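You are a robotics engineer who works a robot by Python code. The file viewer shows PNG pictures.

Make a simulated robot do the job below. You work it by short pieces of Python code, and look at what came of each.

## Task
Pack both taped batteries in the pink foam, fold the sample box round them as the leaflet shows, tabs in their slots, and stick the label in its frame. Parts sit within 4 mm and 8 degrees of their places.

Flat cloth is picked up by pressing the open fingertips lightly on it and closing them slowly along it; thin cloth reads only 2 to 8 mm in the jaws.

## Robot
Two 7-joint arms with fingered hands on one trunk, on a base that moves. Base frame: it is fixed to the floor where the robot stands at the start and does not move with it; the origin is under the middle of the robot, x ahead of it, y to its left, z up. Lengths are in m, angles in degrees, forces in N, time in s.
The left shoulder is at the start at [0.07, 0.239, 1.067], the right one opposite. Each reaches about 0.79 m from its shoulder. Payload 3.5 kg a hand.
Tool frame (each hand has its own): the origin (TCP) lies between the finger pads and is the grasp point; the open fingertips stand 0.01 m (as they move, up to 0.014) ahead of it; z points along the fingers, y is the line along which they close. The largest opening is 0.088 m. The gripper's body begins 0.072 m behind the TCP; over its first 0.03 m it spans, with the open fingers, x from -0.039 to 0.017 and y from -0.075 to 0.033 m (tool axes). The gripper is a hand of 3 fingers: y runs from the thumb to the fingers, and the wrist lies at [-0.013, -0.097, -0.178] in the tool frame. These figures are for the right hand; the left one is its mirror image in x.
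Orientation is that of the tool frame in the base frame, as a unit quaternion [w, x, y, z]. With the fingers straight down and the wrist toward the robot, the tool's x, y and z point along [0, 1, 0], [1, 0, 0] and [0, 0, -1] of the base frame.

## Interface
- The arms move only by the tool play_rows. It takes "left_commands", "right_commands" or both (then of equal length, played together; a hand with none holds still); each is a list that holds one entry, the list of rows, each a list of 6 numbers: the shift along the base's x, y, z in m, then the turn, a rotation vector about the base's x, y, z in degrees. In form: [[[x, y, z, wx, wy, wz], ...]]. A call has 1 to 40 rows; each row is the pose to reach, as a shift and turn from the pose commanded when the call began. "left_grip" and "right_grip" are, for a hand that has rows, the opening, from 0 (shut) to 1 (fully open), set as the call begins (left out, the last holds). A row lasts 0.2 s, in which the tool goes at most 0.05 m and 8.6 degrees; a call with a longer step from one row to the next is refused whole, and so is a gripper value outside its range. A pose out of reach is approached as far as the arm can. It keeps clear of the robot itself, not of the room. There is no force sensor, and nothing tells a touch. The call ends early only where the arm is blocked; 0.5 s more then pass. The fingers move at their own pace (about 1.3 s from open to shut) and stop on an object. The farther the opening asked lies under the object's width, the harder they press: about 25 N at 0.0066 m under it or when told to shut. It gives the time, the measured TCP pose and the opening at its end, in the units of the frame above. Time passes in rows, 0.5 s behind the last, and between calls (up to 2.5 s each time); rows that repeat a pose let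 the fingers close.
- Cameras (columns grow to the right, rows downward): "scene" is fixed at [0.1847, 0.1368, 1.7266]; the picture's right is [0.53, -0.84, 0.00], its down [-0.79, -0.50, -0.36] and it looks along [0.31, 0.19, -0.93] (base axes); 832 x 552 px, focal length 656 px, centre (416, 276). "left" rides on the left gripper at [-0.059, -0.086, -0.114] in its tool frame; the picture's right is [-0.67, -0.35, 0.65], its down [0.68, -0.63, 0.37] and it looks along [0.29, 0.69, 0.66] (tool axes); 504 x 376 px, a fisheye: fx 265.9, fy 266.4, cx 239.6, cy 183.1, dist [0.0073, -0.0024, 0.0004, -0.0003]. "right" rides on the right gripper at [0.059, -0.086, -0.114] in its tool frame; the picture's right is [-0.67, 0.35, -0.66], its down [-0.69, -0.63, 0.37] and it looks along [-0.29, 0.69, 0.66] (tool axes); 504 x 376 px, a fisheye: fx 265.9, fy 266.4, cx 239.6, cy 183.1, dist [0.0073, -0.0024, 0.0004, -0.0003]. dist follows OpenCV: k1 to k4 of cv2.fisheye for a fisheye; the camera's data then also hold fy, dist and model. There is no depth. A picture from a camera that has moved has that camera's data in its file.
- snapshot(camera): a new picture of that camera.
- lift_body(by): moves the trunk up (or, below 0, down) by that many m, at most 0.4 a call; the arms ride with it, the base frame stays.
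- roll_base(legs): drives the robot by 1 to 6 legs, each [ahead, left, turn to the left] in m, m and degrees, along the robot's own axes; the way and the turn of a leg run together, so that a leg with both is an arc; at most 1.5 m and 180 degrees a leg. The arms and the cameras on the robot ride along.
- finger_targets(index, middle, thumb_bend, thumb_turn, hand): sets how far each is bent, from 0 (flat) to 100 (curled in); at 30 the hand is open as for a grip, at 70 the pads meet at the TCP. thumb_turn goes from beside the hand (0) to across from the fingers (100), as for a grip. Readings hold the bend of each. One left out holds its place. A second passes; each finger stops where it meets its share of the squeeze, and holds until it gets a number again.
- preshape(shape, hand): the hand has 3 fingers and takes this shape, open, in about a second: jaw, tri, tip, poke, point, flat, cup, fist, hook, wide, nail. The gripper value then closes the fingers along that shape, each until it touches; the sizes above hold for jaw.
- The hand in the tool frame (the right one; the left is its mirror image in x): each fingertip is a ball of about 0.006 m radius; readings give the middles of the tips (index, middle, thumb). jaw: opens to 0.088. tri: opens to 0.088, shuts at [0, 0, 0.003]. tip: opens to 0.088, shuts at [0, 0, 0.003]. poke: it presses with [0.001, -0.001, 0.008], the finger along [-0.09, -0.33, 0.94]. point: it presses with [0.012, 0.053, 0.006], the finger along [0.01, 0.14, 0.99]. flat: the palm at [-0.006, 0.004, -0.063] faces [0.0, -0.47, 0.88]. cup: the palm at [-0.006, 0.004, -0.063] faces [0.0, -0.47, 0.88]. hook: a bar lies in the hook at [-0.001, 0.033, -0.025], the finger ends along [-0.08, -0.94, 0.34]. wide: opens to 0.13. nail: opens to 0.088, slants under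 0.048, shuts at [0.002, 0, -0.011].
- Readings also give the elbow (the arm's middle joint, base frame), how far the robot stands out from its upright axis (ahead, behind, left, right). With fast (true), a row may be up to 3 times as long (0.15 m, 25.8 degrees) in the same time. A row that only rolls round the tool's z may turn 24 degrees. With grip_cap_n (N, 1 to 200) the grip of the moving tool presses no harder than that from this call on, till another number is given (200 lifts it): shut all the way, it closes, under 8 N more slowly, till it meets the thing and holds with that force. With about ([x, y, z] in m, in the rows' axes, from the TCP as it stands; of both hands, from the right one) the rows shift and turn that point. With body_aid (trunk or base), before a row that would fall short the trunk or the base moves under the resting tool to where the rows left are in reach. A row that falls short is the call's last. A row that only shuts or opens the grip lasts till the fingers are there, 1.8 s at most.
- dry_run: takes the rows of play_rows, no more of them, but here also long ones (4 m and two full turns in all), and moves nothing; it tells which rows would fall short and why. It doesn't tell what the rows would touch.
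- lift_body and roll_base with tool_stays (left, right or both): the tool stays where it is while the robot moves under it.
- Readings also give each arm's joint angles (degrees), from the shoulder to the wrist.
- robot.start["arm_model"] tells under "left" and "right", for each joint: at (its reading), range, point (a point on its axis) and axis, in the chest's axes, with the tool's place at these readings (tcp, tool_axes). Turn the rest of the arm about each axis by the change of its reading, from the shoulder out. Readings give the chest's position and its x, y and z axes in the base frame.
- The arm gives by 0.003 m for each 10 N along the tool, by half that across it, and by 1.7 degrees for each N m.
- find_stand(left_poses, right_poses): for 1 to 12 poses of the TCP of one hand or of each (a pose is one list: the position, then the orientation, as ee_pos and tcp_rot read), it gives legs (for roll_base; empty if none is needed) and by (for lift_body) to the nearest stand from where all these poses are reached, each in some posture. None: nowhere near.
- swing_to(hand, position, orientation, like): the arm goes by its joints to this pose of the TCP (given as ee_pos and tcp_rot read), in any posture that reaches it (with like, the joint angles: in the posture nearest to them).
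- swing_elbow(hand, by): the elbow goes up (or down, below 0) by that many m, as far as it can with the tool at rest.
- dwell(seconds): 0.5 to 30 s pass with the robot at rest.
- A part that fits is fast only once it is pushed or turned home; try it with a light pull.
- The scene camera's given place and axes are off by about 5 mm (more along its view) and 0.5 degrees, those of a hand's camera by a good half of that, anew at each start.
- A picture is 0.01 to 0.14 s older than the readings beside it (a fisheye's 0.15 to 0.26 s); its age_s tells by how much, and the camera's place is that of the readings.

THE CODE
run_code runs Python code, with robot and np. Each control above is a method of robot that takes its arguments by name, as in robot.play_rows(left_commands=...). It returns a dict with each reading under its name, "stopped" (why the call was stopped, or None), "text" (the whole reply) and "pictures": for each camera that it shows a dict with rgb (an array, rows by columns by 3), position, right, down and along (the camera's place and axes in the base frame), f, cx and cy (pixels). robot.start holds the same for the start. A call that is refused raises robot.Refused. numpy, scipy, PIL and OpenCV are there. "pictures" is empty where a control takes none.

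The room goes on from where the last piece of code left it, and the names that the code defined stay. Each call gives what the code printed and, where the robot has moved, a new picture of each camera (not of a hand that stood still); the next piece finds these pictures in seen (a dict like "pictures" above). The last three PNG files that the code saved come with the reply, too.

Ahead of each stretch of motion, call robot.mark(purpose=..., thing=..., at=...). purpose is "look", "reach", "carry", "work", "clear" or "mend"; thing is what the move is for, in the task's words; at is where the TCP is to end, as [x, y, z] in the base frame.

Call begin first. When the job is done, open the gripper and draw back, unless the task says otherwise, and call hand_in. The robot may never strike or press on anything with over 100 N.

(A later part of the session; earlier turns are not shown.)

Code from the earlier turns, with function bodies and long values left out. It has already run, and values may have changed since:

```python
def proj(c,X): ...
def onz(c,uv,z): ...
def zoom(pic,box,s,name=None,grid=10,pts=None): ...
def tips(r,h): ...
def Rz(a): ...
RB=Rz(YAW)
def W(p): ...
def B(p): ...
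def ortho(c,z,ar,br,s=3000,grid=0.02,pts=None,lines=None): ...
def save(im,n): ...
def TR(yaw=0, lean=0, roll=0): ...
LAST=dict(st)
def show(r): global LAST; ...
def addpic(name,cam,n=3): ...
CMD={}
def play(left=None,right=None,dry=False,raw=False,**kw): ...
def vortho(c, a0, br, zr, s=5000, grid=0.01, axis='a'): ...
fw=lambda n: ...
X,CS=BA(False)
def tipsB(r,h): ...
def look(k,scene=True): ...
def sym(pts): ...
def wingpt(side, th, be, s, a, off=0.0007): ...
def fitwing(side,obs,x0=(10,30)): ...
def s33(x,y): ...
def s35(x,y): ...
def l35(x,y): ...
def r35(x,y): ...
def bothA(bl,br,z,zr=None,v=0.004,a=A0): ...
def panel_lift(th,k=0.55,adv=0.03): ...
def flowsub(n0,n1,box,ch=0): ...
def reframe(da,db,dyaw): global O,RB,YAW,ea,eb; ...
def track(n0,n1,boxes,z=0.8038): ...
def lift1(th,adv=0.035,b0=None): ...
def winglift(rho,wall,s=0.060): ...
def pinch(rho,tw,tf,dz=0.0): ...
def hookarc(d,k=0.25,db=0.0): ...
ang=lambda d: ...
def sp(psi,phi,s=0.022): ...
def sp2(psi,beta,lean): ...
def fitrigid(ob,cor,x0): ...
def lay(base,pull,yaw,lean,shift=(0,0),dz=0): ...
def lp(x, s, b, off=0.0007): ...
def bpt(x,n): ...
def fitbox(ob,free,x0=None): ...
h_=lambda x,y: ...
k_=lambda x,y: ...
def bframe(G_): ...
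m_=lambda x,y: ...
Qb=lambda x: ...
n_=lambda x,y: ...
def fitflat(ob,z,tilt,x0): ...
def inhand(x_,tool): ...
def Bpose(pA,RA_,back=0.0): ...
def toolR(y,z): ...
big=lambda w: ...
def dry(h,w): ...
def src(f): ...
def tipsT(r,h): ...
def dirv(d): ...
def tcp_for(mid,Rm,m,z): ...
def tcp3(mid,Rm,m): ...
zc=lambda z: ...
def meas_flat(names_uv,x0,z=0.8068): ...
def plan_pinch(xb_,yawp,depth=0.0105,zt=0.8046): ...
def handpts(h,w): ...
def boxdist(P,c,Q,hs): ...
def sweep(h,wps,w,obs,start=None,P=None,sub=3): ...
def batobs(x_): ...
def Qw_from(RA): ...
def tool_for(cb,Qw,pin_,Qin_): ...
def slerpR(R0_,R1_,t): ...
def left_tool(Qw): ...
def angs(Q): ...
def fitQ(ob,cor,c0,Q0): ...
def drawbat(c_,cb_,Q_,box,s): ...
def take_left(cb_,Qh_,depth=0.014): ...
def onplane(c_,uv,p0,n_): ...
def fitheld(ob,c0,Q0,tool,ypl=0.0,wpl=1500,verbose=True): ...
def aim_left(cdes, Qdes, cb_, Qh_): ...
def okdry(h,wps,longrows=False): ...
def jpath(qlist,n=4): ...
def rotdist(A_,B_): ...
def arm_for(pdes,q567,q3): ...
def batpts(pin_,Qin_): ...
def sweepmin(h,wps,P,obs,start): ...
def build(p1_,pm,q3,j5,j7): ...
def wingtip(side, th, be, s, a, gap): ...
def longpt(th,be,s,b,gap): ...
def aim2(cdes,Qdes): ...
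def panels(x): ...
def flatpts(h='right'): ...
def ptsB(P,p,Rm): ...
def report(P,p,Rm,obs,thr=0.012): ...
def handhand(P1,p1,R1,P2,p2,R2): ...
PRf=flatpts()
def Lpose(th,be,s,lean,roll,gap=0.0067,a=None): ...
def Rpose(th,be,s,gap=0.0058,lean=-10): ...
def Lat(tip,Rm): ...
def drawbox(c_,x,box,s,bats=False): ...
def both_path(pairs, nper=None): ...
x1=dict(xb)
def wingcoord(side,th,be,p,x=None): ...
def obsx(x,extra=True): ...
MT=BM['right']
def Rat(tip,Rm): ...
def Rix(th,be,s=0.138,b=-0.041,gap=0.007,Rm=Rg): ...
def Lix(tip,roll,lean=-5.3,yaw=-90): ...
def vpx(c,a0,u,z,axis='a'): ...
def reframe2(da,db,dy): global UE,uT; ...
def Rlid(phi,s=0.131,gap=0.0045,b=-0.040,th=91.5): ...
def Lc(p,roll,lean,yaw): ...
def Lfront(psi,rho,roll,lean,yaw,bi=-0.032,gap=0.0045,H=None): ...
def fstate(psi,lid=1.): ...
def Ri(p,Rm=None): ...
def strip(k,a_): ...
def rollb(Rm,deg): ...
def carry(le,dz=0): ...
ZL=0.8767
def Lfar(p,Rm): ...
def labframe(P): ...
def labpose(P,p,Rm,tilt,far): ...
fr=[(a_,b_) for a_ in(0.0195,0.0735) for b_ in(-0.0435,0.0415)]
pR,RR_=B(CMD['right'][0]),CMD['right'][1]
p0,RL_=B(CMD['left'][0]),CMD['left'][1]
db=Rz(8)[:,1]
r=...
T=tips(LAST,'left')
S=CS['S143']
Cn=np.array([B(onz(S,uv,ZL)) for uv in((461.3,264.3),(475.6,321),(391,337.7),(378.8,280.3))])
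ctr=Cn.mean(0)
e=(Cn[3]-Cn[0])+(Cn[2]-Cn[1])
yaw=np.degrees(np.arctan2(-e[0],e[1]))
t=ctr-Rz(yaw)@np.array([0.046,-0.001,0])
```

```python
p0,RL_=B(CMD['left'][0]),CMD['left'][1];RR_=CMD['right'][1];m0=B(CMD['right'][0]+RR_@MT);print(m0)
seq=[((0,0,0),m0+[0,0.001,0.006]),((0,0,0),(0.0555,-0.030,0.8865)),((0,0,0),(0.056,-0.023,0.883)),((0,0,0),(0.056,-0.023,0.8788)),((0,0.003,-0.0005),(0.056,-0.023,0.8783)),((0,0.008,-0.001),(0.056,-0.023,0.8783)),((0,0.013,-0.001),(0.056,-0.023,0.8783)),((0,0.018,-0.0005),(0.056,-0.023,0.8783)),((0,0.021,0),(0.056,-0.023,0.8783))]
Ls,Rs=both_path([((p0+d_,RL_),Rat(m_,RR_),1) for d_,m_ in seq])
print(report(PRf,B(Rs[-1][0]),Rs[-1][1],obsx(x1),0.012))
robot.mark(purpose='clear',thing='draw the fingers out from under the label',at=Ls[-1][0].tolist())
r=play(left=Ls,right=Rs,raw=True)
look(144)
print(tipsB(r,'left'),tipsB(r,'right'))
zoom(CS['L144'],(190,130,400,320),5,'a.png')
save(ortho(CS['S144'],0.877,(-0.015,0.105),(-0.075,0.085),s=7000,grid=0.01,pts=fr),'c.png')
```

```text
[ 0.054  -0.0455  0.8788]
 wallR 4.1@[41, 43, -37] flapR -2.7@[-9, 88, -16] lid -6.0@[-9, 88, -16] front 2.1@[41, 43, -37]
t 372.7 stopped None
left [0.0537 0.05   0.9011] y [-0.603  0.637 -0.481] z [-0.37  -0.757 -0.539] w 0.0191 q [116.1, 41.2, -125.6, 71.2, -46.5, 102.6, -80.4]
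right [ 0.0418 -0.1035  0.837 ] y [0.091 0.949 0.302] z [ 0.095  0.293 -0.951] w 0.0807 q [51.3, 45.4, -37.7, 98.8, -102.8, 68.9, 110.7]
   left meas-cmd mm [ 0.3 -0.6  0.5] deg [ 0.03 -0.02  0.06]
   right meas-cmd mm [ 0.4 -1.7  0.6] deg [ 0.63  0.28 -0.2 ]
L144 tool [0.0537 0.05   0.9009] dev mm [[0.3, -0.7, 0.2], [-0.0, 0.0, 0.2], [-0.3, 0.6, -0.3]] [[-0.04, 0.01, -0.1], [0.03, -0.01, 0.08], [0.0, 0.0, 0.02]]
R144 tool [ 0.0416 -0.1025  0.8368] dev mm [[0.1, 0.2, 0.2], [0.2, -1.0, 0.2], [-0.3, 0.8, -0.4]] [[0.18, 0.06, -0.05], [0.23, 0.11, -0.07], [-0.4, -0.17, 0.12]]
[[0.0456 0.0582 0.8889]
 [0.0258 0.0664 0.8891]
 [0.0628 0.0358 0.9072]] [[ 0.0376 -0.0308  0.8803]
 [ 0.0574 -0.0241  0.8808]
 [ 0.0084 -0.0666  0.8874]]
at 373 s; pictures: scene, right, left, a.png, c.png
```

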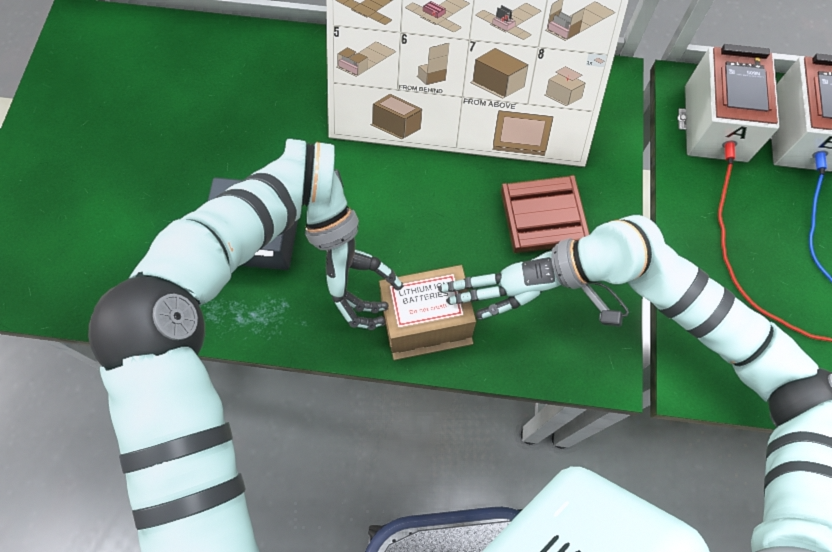

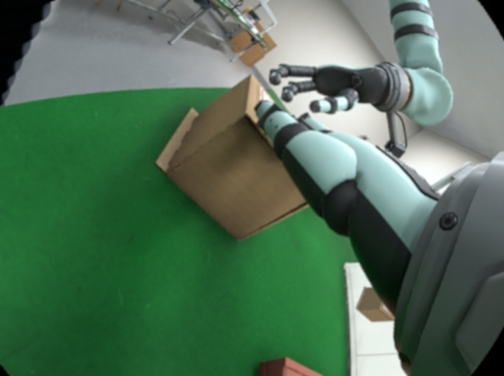

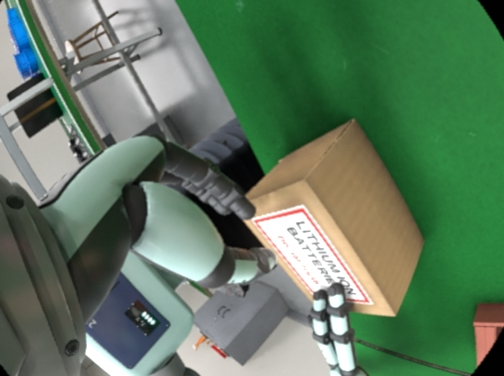

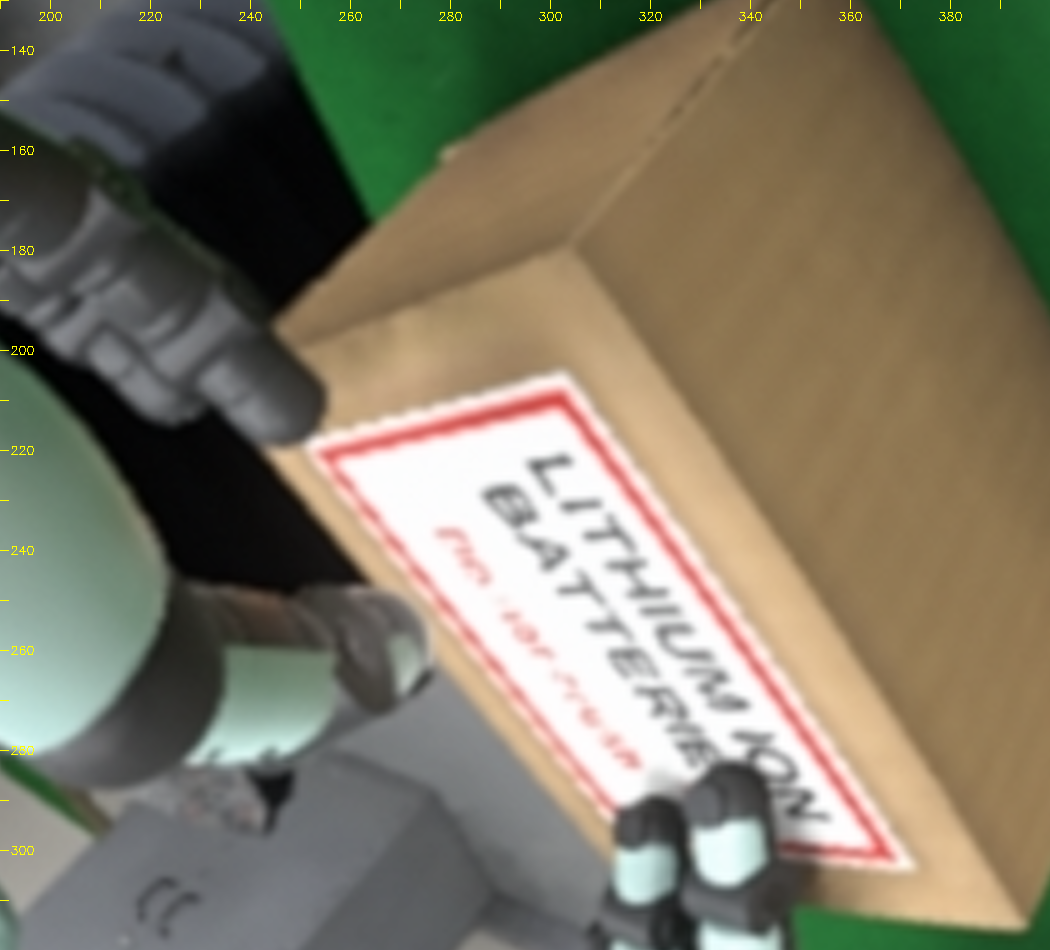

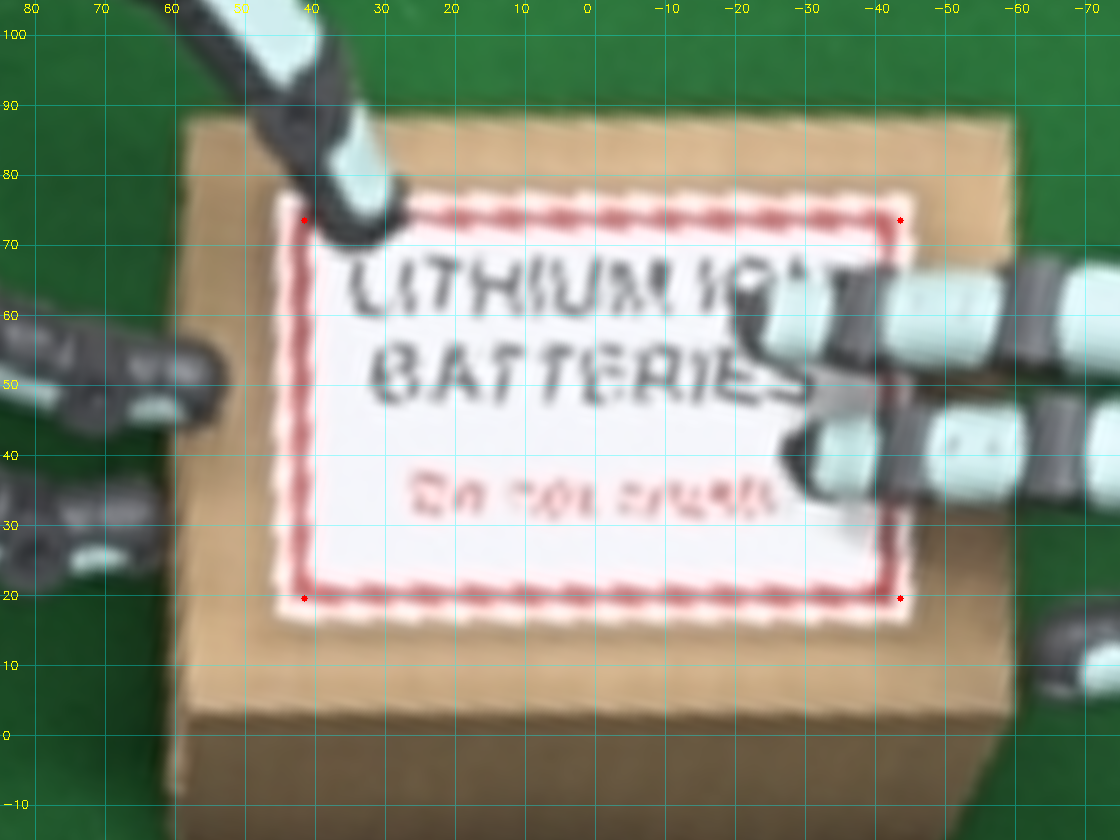

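```python
Rd_=rollb(TR(85,-9),-11)
TT=np.array([[0.0101,0.0811,-0.0209],[-0.0086,0.0891,-0.0158],[0.0341,0.0472,-0.0403]])
print(((RB.T@Rd_@TT.T).T-(RB.T@Rd_@MT)).round(4))
RR_=CMD['right'][1];p0,RL_=B(CMD['left'][0]),CMD['left'][1]
dabs=[(0.068,0.004),(0.068,0.038),(0.045,0.038),(0.045,0.004),(0.045,-0.030),(0.068,-0.030)]
wR=[Rat((0.057,-0.022,0.886),slerpR(RR_,Rd_,0.3)),Rat((0.063,-0.006,0.890),slerpR(RR_,Rd_,0.8))]
for i,(a_,b_) in enumerate(dabs):
    wR+=[Rat((a_,b_,0.8865),Rd_),Rat((a_,b_,0.8792),Rd_),Rat((a_,b_,0.8788),Rd_),Rat((a_,b_,0.8865),Rd_)]
wL=[(p0+[0,0.02,0.012],RL_),(p0+[-0.01,0.055,0.035],RL_),(p0+[-0.025,0.085,0.055],RL_),(p0+[-0.035,0.105,0.065],RL_)]
o=obsx(x1)
for k in(3,7,11,15,19,23): print(report(PRf[-27:],*wR[k],o,0.012))
sweep('left',wL,0.06,{k:o[k] for k in('lid','wallL','disp')})
print('hh',handhand(handpts('left',0.088),*wL[1],PRf,*wR[6]))
r=play(left=wL,right=wR,dry=True)
```

```text
[[-0.0197 -0.0064 -0.0003]
 [ 0.      0.0007 -0.0003]
 [-0.049  -0.0407  0.0081]]
 wallR 6.2@[35, 30, -44] flapR 1.2@[41, 43, -37] lid -1.7@[41, 43, -37] front 5.8@[41, 43, -37]
 flapL 4.3@[41, 43, -37] flapR 1.2@[41, 43, -37] lid -1.7@[41, 43, -37] front 5.8@[41, 43, -37]
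 flapL 9.7@[41, 43, -37] flapR 7.0@[37, 35, -42] lid 4.2@[37, 35, -42] front 4.2@[37, 35, -42]
 wallR 8.2@[33, 26, -46] flapR 7.0@[37, 35, -42] lid 4.2@[37, 35, -42] front 4.2@[37, 35, -42]
 lid 11.8@[41, 43, -37] front 11.6@[41, 43, -37]
 wallR 9.8@[41, 43, -37] flapR 10.1@[41, 43, -37] lid 8.2@[41, 43, -37]
  lid        6.2 mm at TCP [0.053 0.051 0.901] pt [-0.005  0.036  0.003]
  wallL      7.1 mm at TCP [0.053 0.051 0.901] pt [-0.005  0.036  0.003]
  disp       97.1 mm at TCP [0.053 0.071 0.913] pt [-0.062 -0.09  -0.12 ]
hh 0.06616751792318432
26 rows every row is in reach
left fingertips at the last pose, as now bent (base frame): [[0.302, 0.368, 0.954], [0.283, 0.36, 0.954], [0.331, 0.364, 0.973]]
right fingertips at the last pose, as now bent (base frame): [[0.47, 0.249, 0.885], [0.479, 0.268, 0.887], [0.473, 0.204, 0.893]]
at 373 s; pictures: scene
```

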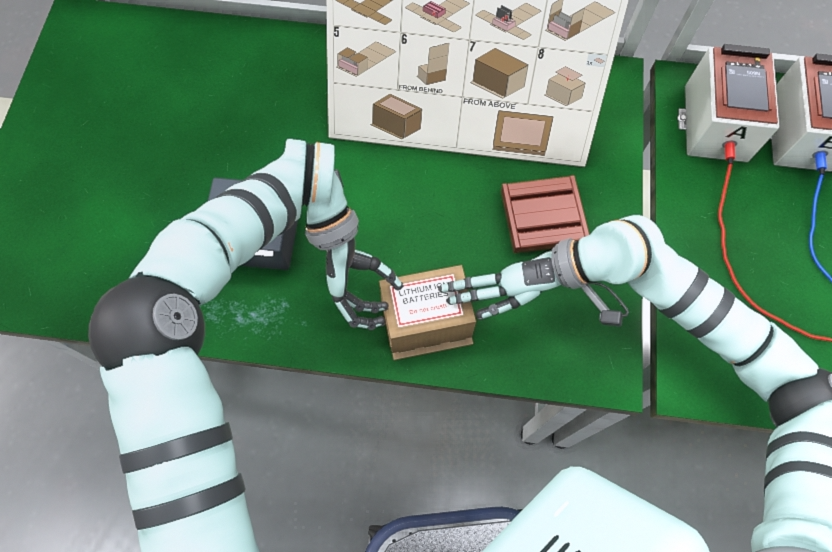

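```python
robot.mark(purpose='work',thing='press the label down all over in its frame',at=W(wR[-1][0]).tolist())
r=play(left=wL,right=wR,left_grip=1.0)
look(145)
print(tipsB(r,'left'),tipsB(r,'right'))
zoom(CS['L145'],(190,130,400,340),5,'a.png')
save(ortho(CS['S145'],0.877,(-0.03,0.105),(-0.075,0.085),s=7000,grid=0.01,pts=fr),'c.png')
```

```text
t 378.7 stopped None
left [0.0182 0.1583 0.966 ] y [-0.603  0.637 -0.481] z [-0.37  -0.757 -0.539] w 0.0879 q [122.2, 63.6, -124.5, 87.7, -59.5, 110.3, -82.9]
right [ 0.0591 -0.1131  0.8532] y [0.053 0.983 0.173] z [ 0.197  0.16  -0.967] w 0.0807 q [56.6, 47.9, -41.0, 100.3, -109.0, 69.7, 112.5]
   left meas-cmd mm [-0.1  2.7  0.4] deg [ 0.03 -0.02  0.06]
   right meas-cmd mm [ 1.2  0.7 -0.9] deg [0.21 0.26 0.17]
L145 tool [0.0187 0.1572 0.966 ] dev mm [[0.9, 0.6, 0.4], [-0.5, 1.1, 0.0], [-0.4, -1.6, -0.4]] [[-0.01, 0.01, -0.16], [0.02, -0.01, 0.11], [-0.01, 0.0, 0.05]]
R145 tool [ 0.0583 -0.1133  0.8541] dev mm [[-0.4, 0.3, 0.9], [0.8, 0.2, -0.9], [-0.4, -0.5, -0.0]] [[0.16, 0.01, 0.05], [0.03, 0.13, 0.06], [-0.18, -0.13, -0.11]]
[[-0.0089  0.1894  0.9374]
 [-0.0204  0.1859  0.9473]
 [ 0.0485  0.1258  0.99  ]] [[ 0.0497 -0.0362  0.8854]
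 [ 0.0687 -0.0285  0.8861]
 [ 0.0203 -0.0702  0.894 ]]
at 379 s; pictures: scene, right, left, a.png, c.png
```

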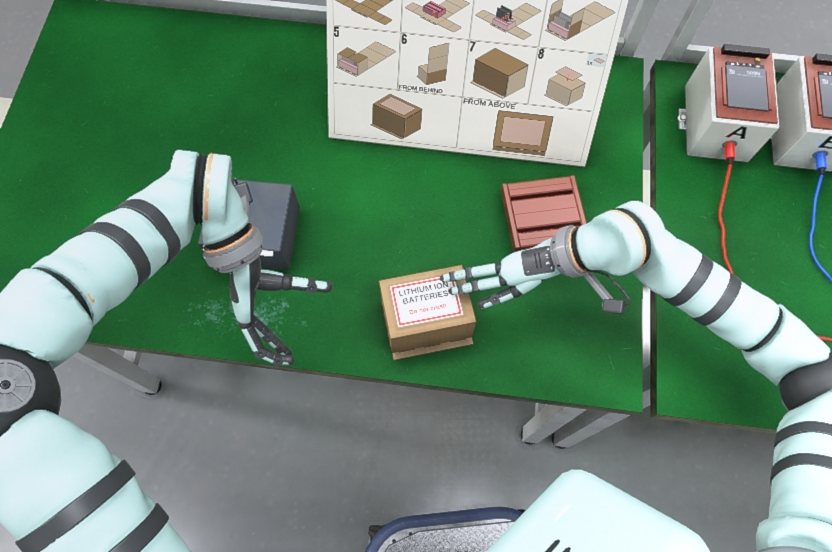

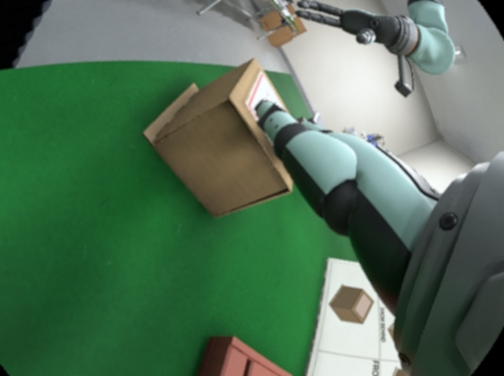

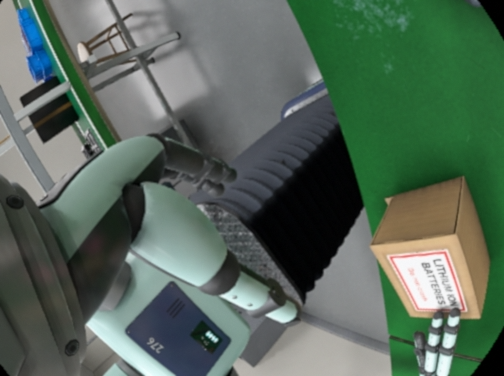

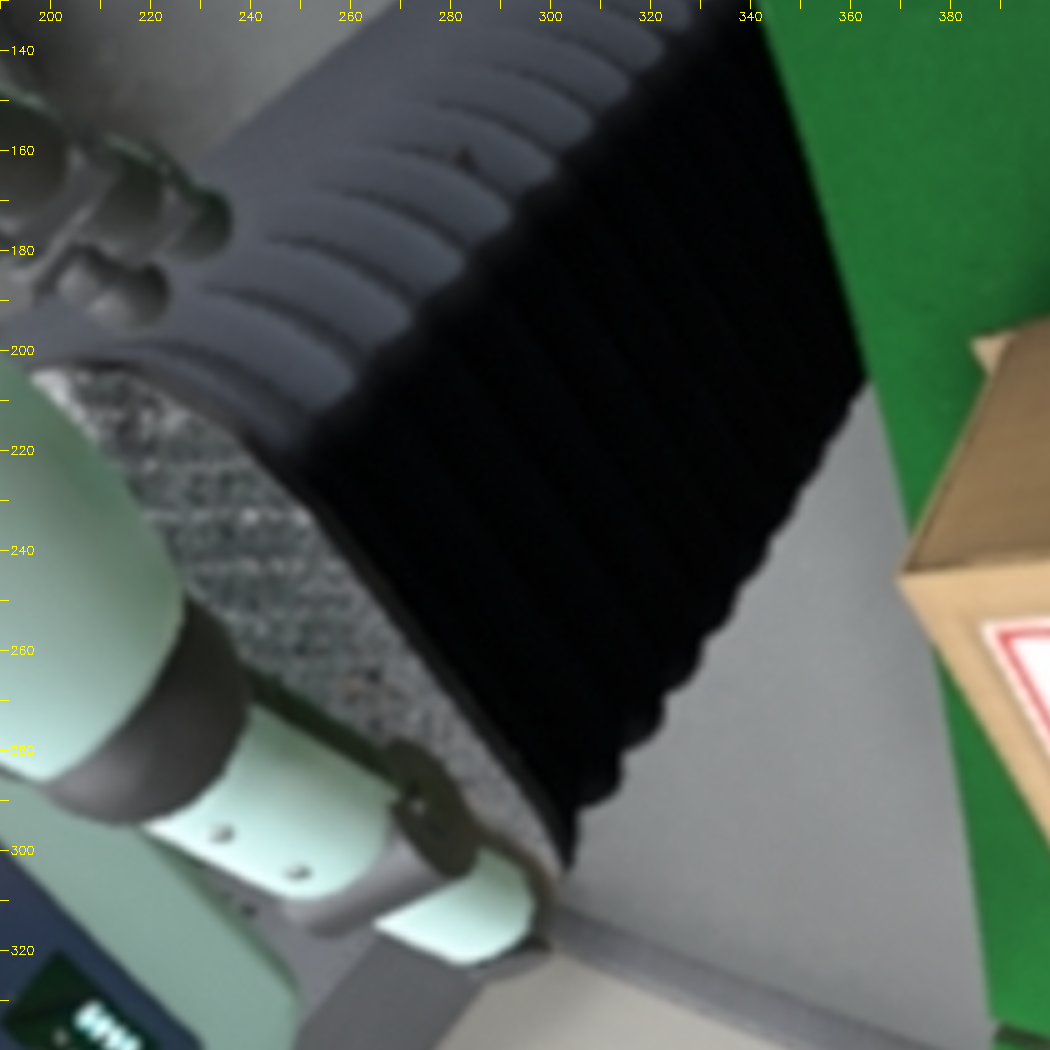

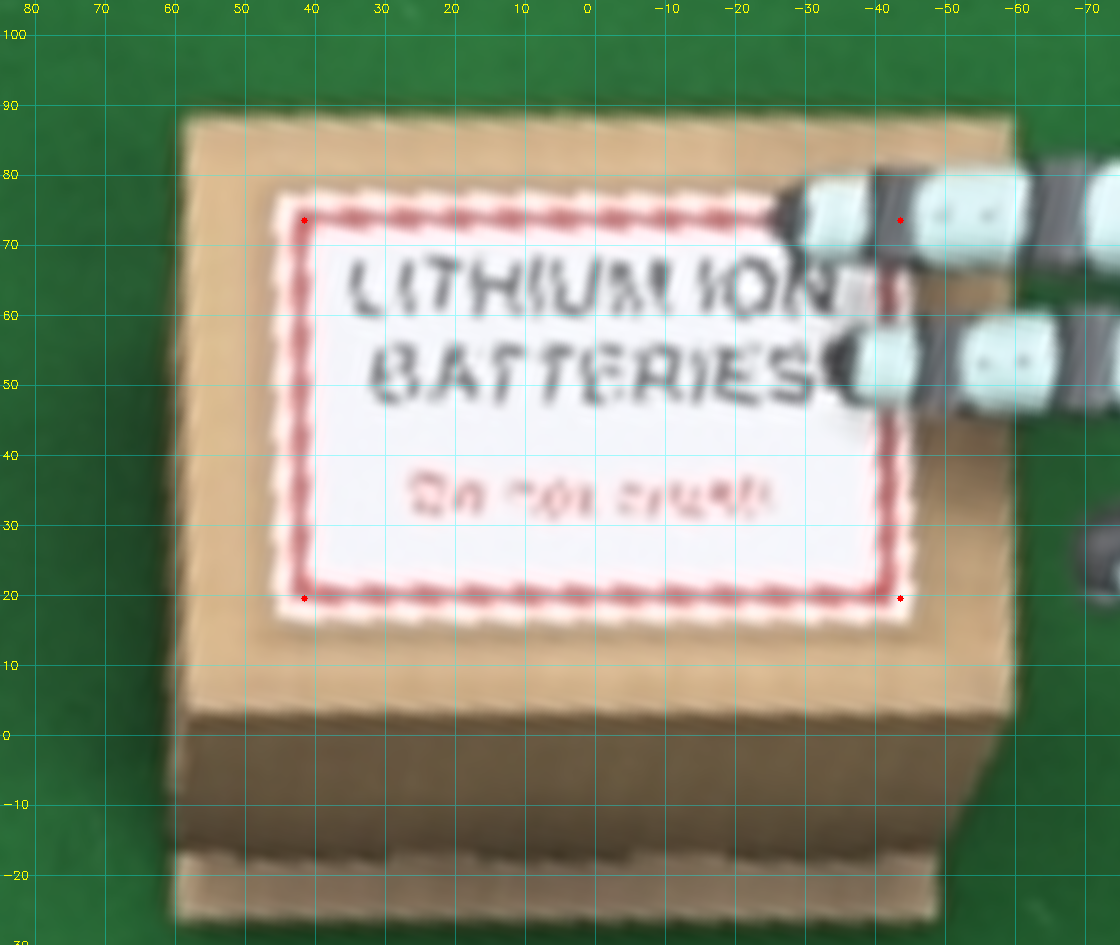

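```python
w=[Rat((0.066,-0.042,0.903),Rd_),Rat((0.055,-0.075,0.93),Rd_),Rat((0.04,-0.11,0.955),Rd_),Rat((0.032,-0.13,0.965),Rd_),Rat((0.031,-0.132,0.966),Rd_)]
ok,t=okdry('right',w);print(t)
if ok:
    robot.mark(purpose='clear',thing='finished box',at=W(w[-1][0]).tolist())
    r=play(right=w)
    look(146)
    addpic('S146b','scene',8)
    save(ortho(CS['S146b'],0.877,(-0.035,0.105),(-0.08,0.08),s=7000,grid=0.01,pts=fr),'a.png')
    save(np.hstack([vortho(CS['L146'],0.0593,(-0.03,0.11),(0.79,0.90),s=4500,axis='b'),vortho(CS['R145'],-0.0593,(-0.03,0.11),(0.79,0.90),s=4500,axis='b')]),'b.png')
    save(np.hstack([vortho(CS['L144'],0.087,(-0.08,0.08),(0.79,0.90),s=4000),vortho(CS['S146b'],0.003,(-0.08,0.08),(0.79,0.90),s=4000)]),'c.png')
```

```text
every row is in reach
right fingertips at the last pose, as now bent (base frame): [[0.514, 0.15, 0.964], [0.524, 0.169, 0.965], [0.517, 0.105, 0.973]]
t 380.6 stopped None
left [0.0209 0.1563 0.9658] y [-0.604  0.637 -0.479] z [-0.371 -0.757 -0.538] w 0.0879 q [122.1, 63.4, -124.5, 87.5, -59.5, 110.4, -83.0]
right [ 0.0212 -0.2185  0.933 ] y [0.052 0.983 0.175] z [ 0.198  0.162 -0.967] w 0.0807 q [51.4, 66.6, -28.0, 108.1, -94.2, 78.1, 103.8]
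   right meas-cmd mm [ 0.2 -2.7 -0.6] deg [0.32 0.21 0.18]
L146 tool [0.0201 0.1566 0.9658] dev mm [[1.0, 1.2, 0.2], [0.7, -0.2, 0.0], [-1.8, -0.9, -0.2]] [[0.03, -0.03, -0.09], [-0.01, 0.08, 0.08], [-0.03, -0.05, 0.01]]
R146 tool [ 0.0215 -0.2171  0.9333] dev mm [[0.9, 0.2, -0.1], [-0.3, -1.5, -0.3], [-0.6, 1.3, 0.4]] [[0.14, -0.03, 0.01], [0.09, 0.12, 0.08], [-0.23, -0.09, -0.09]]
at 381 s; pictures: scene, right, a.png, b.png, c.png
```

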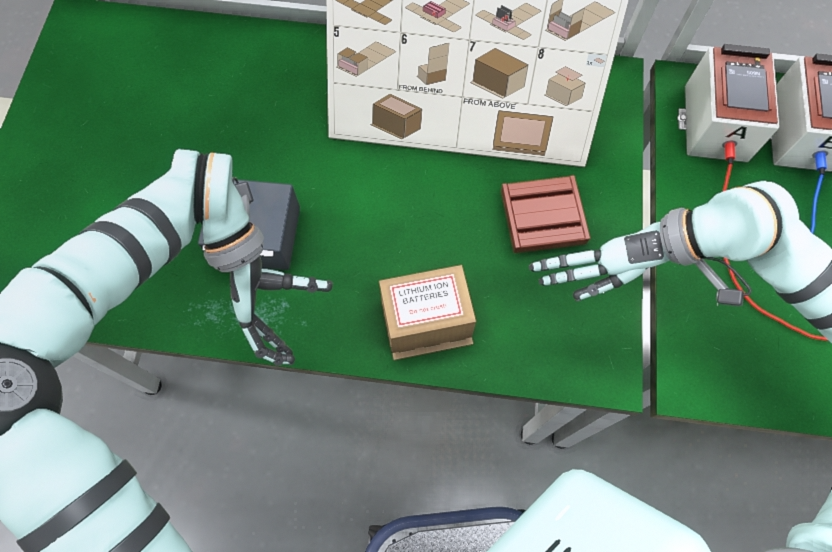

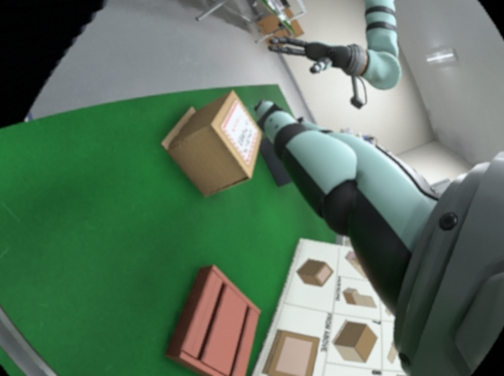

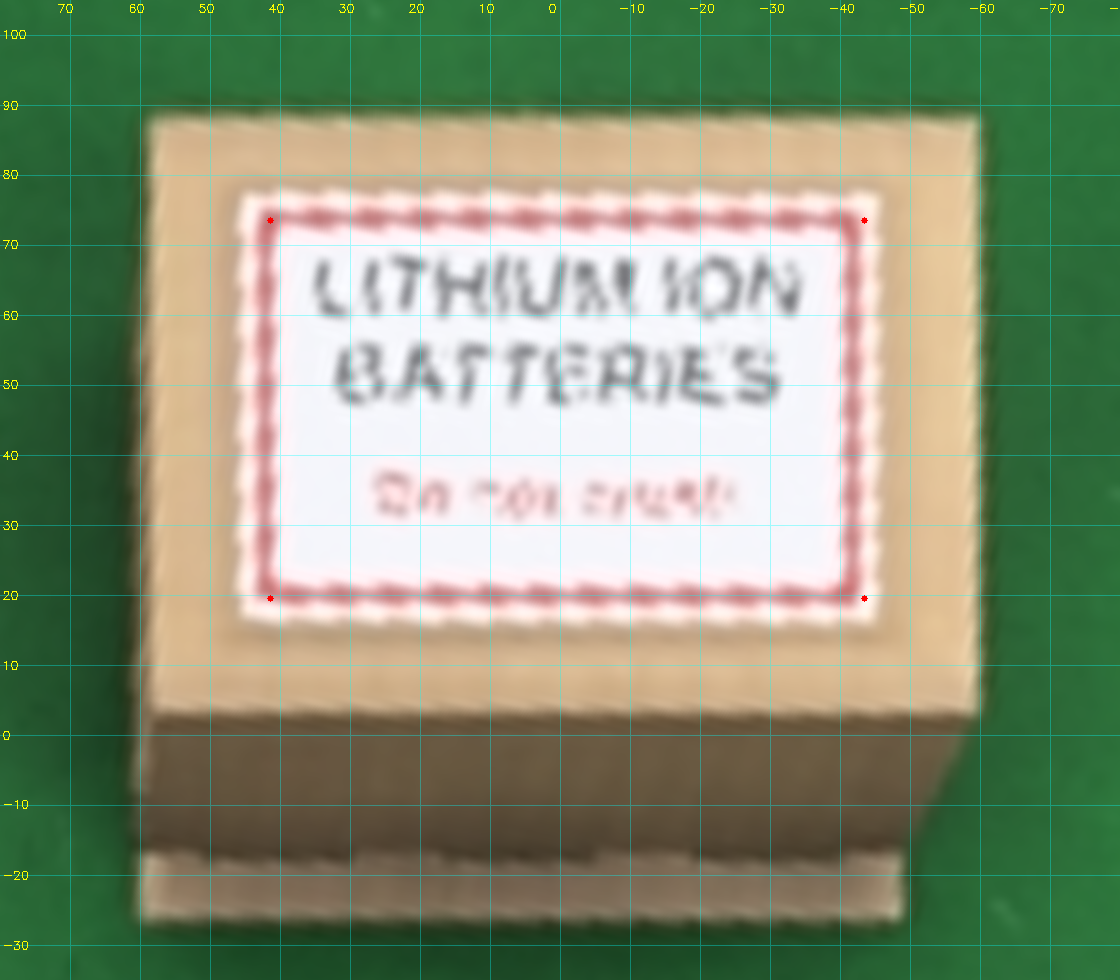

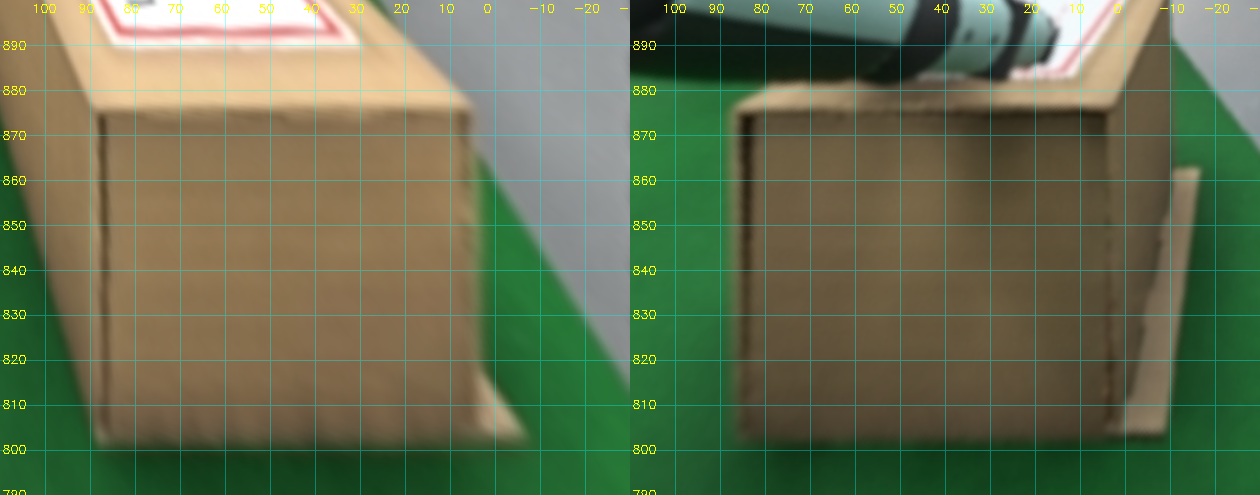

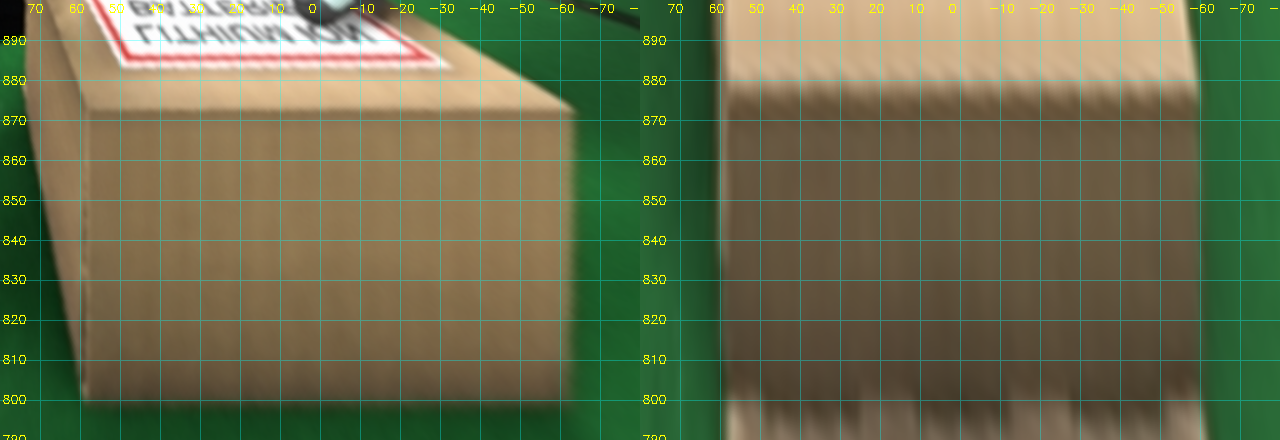

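Request:
hand_in()

```text
Handed in.
```

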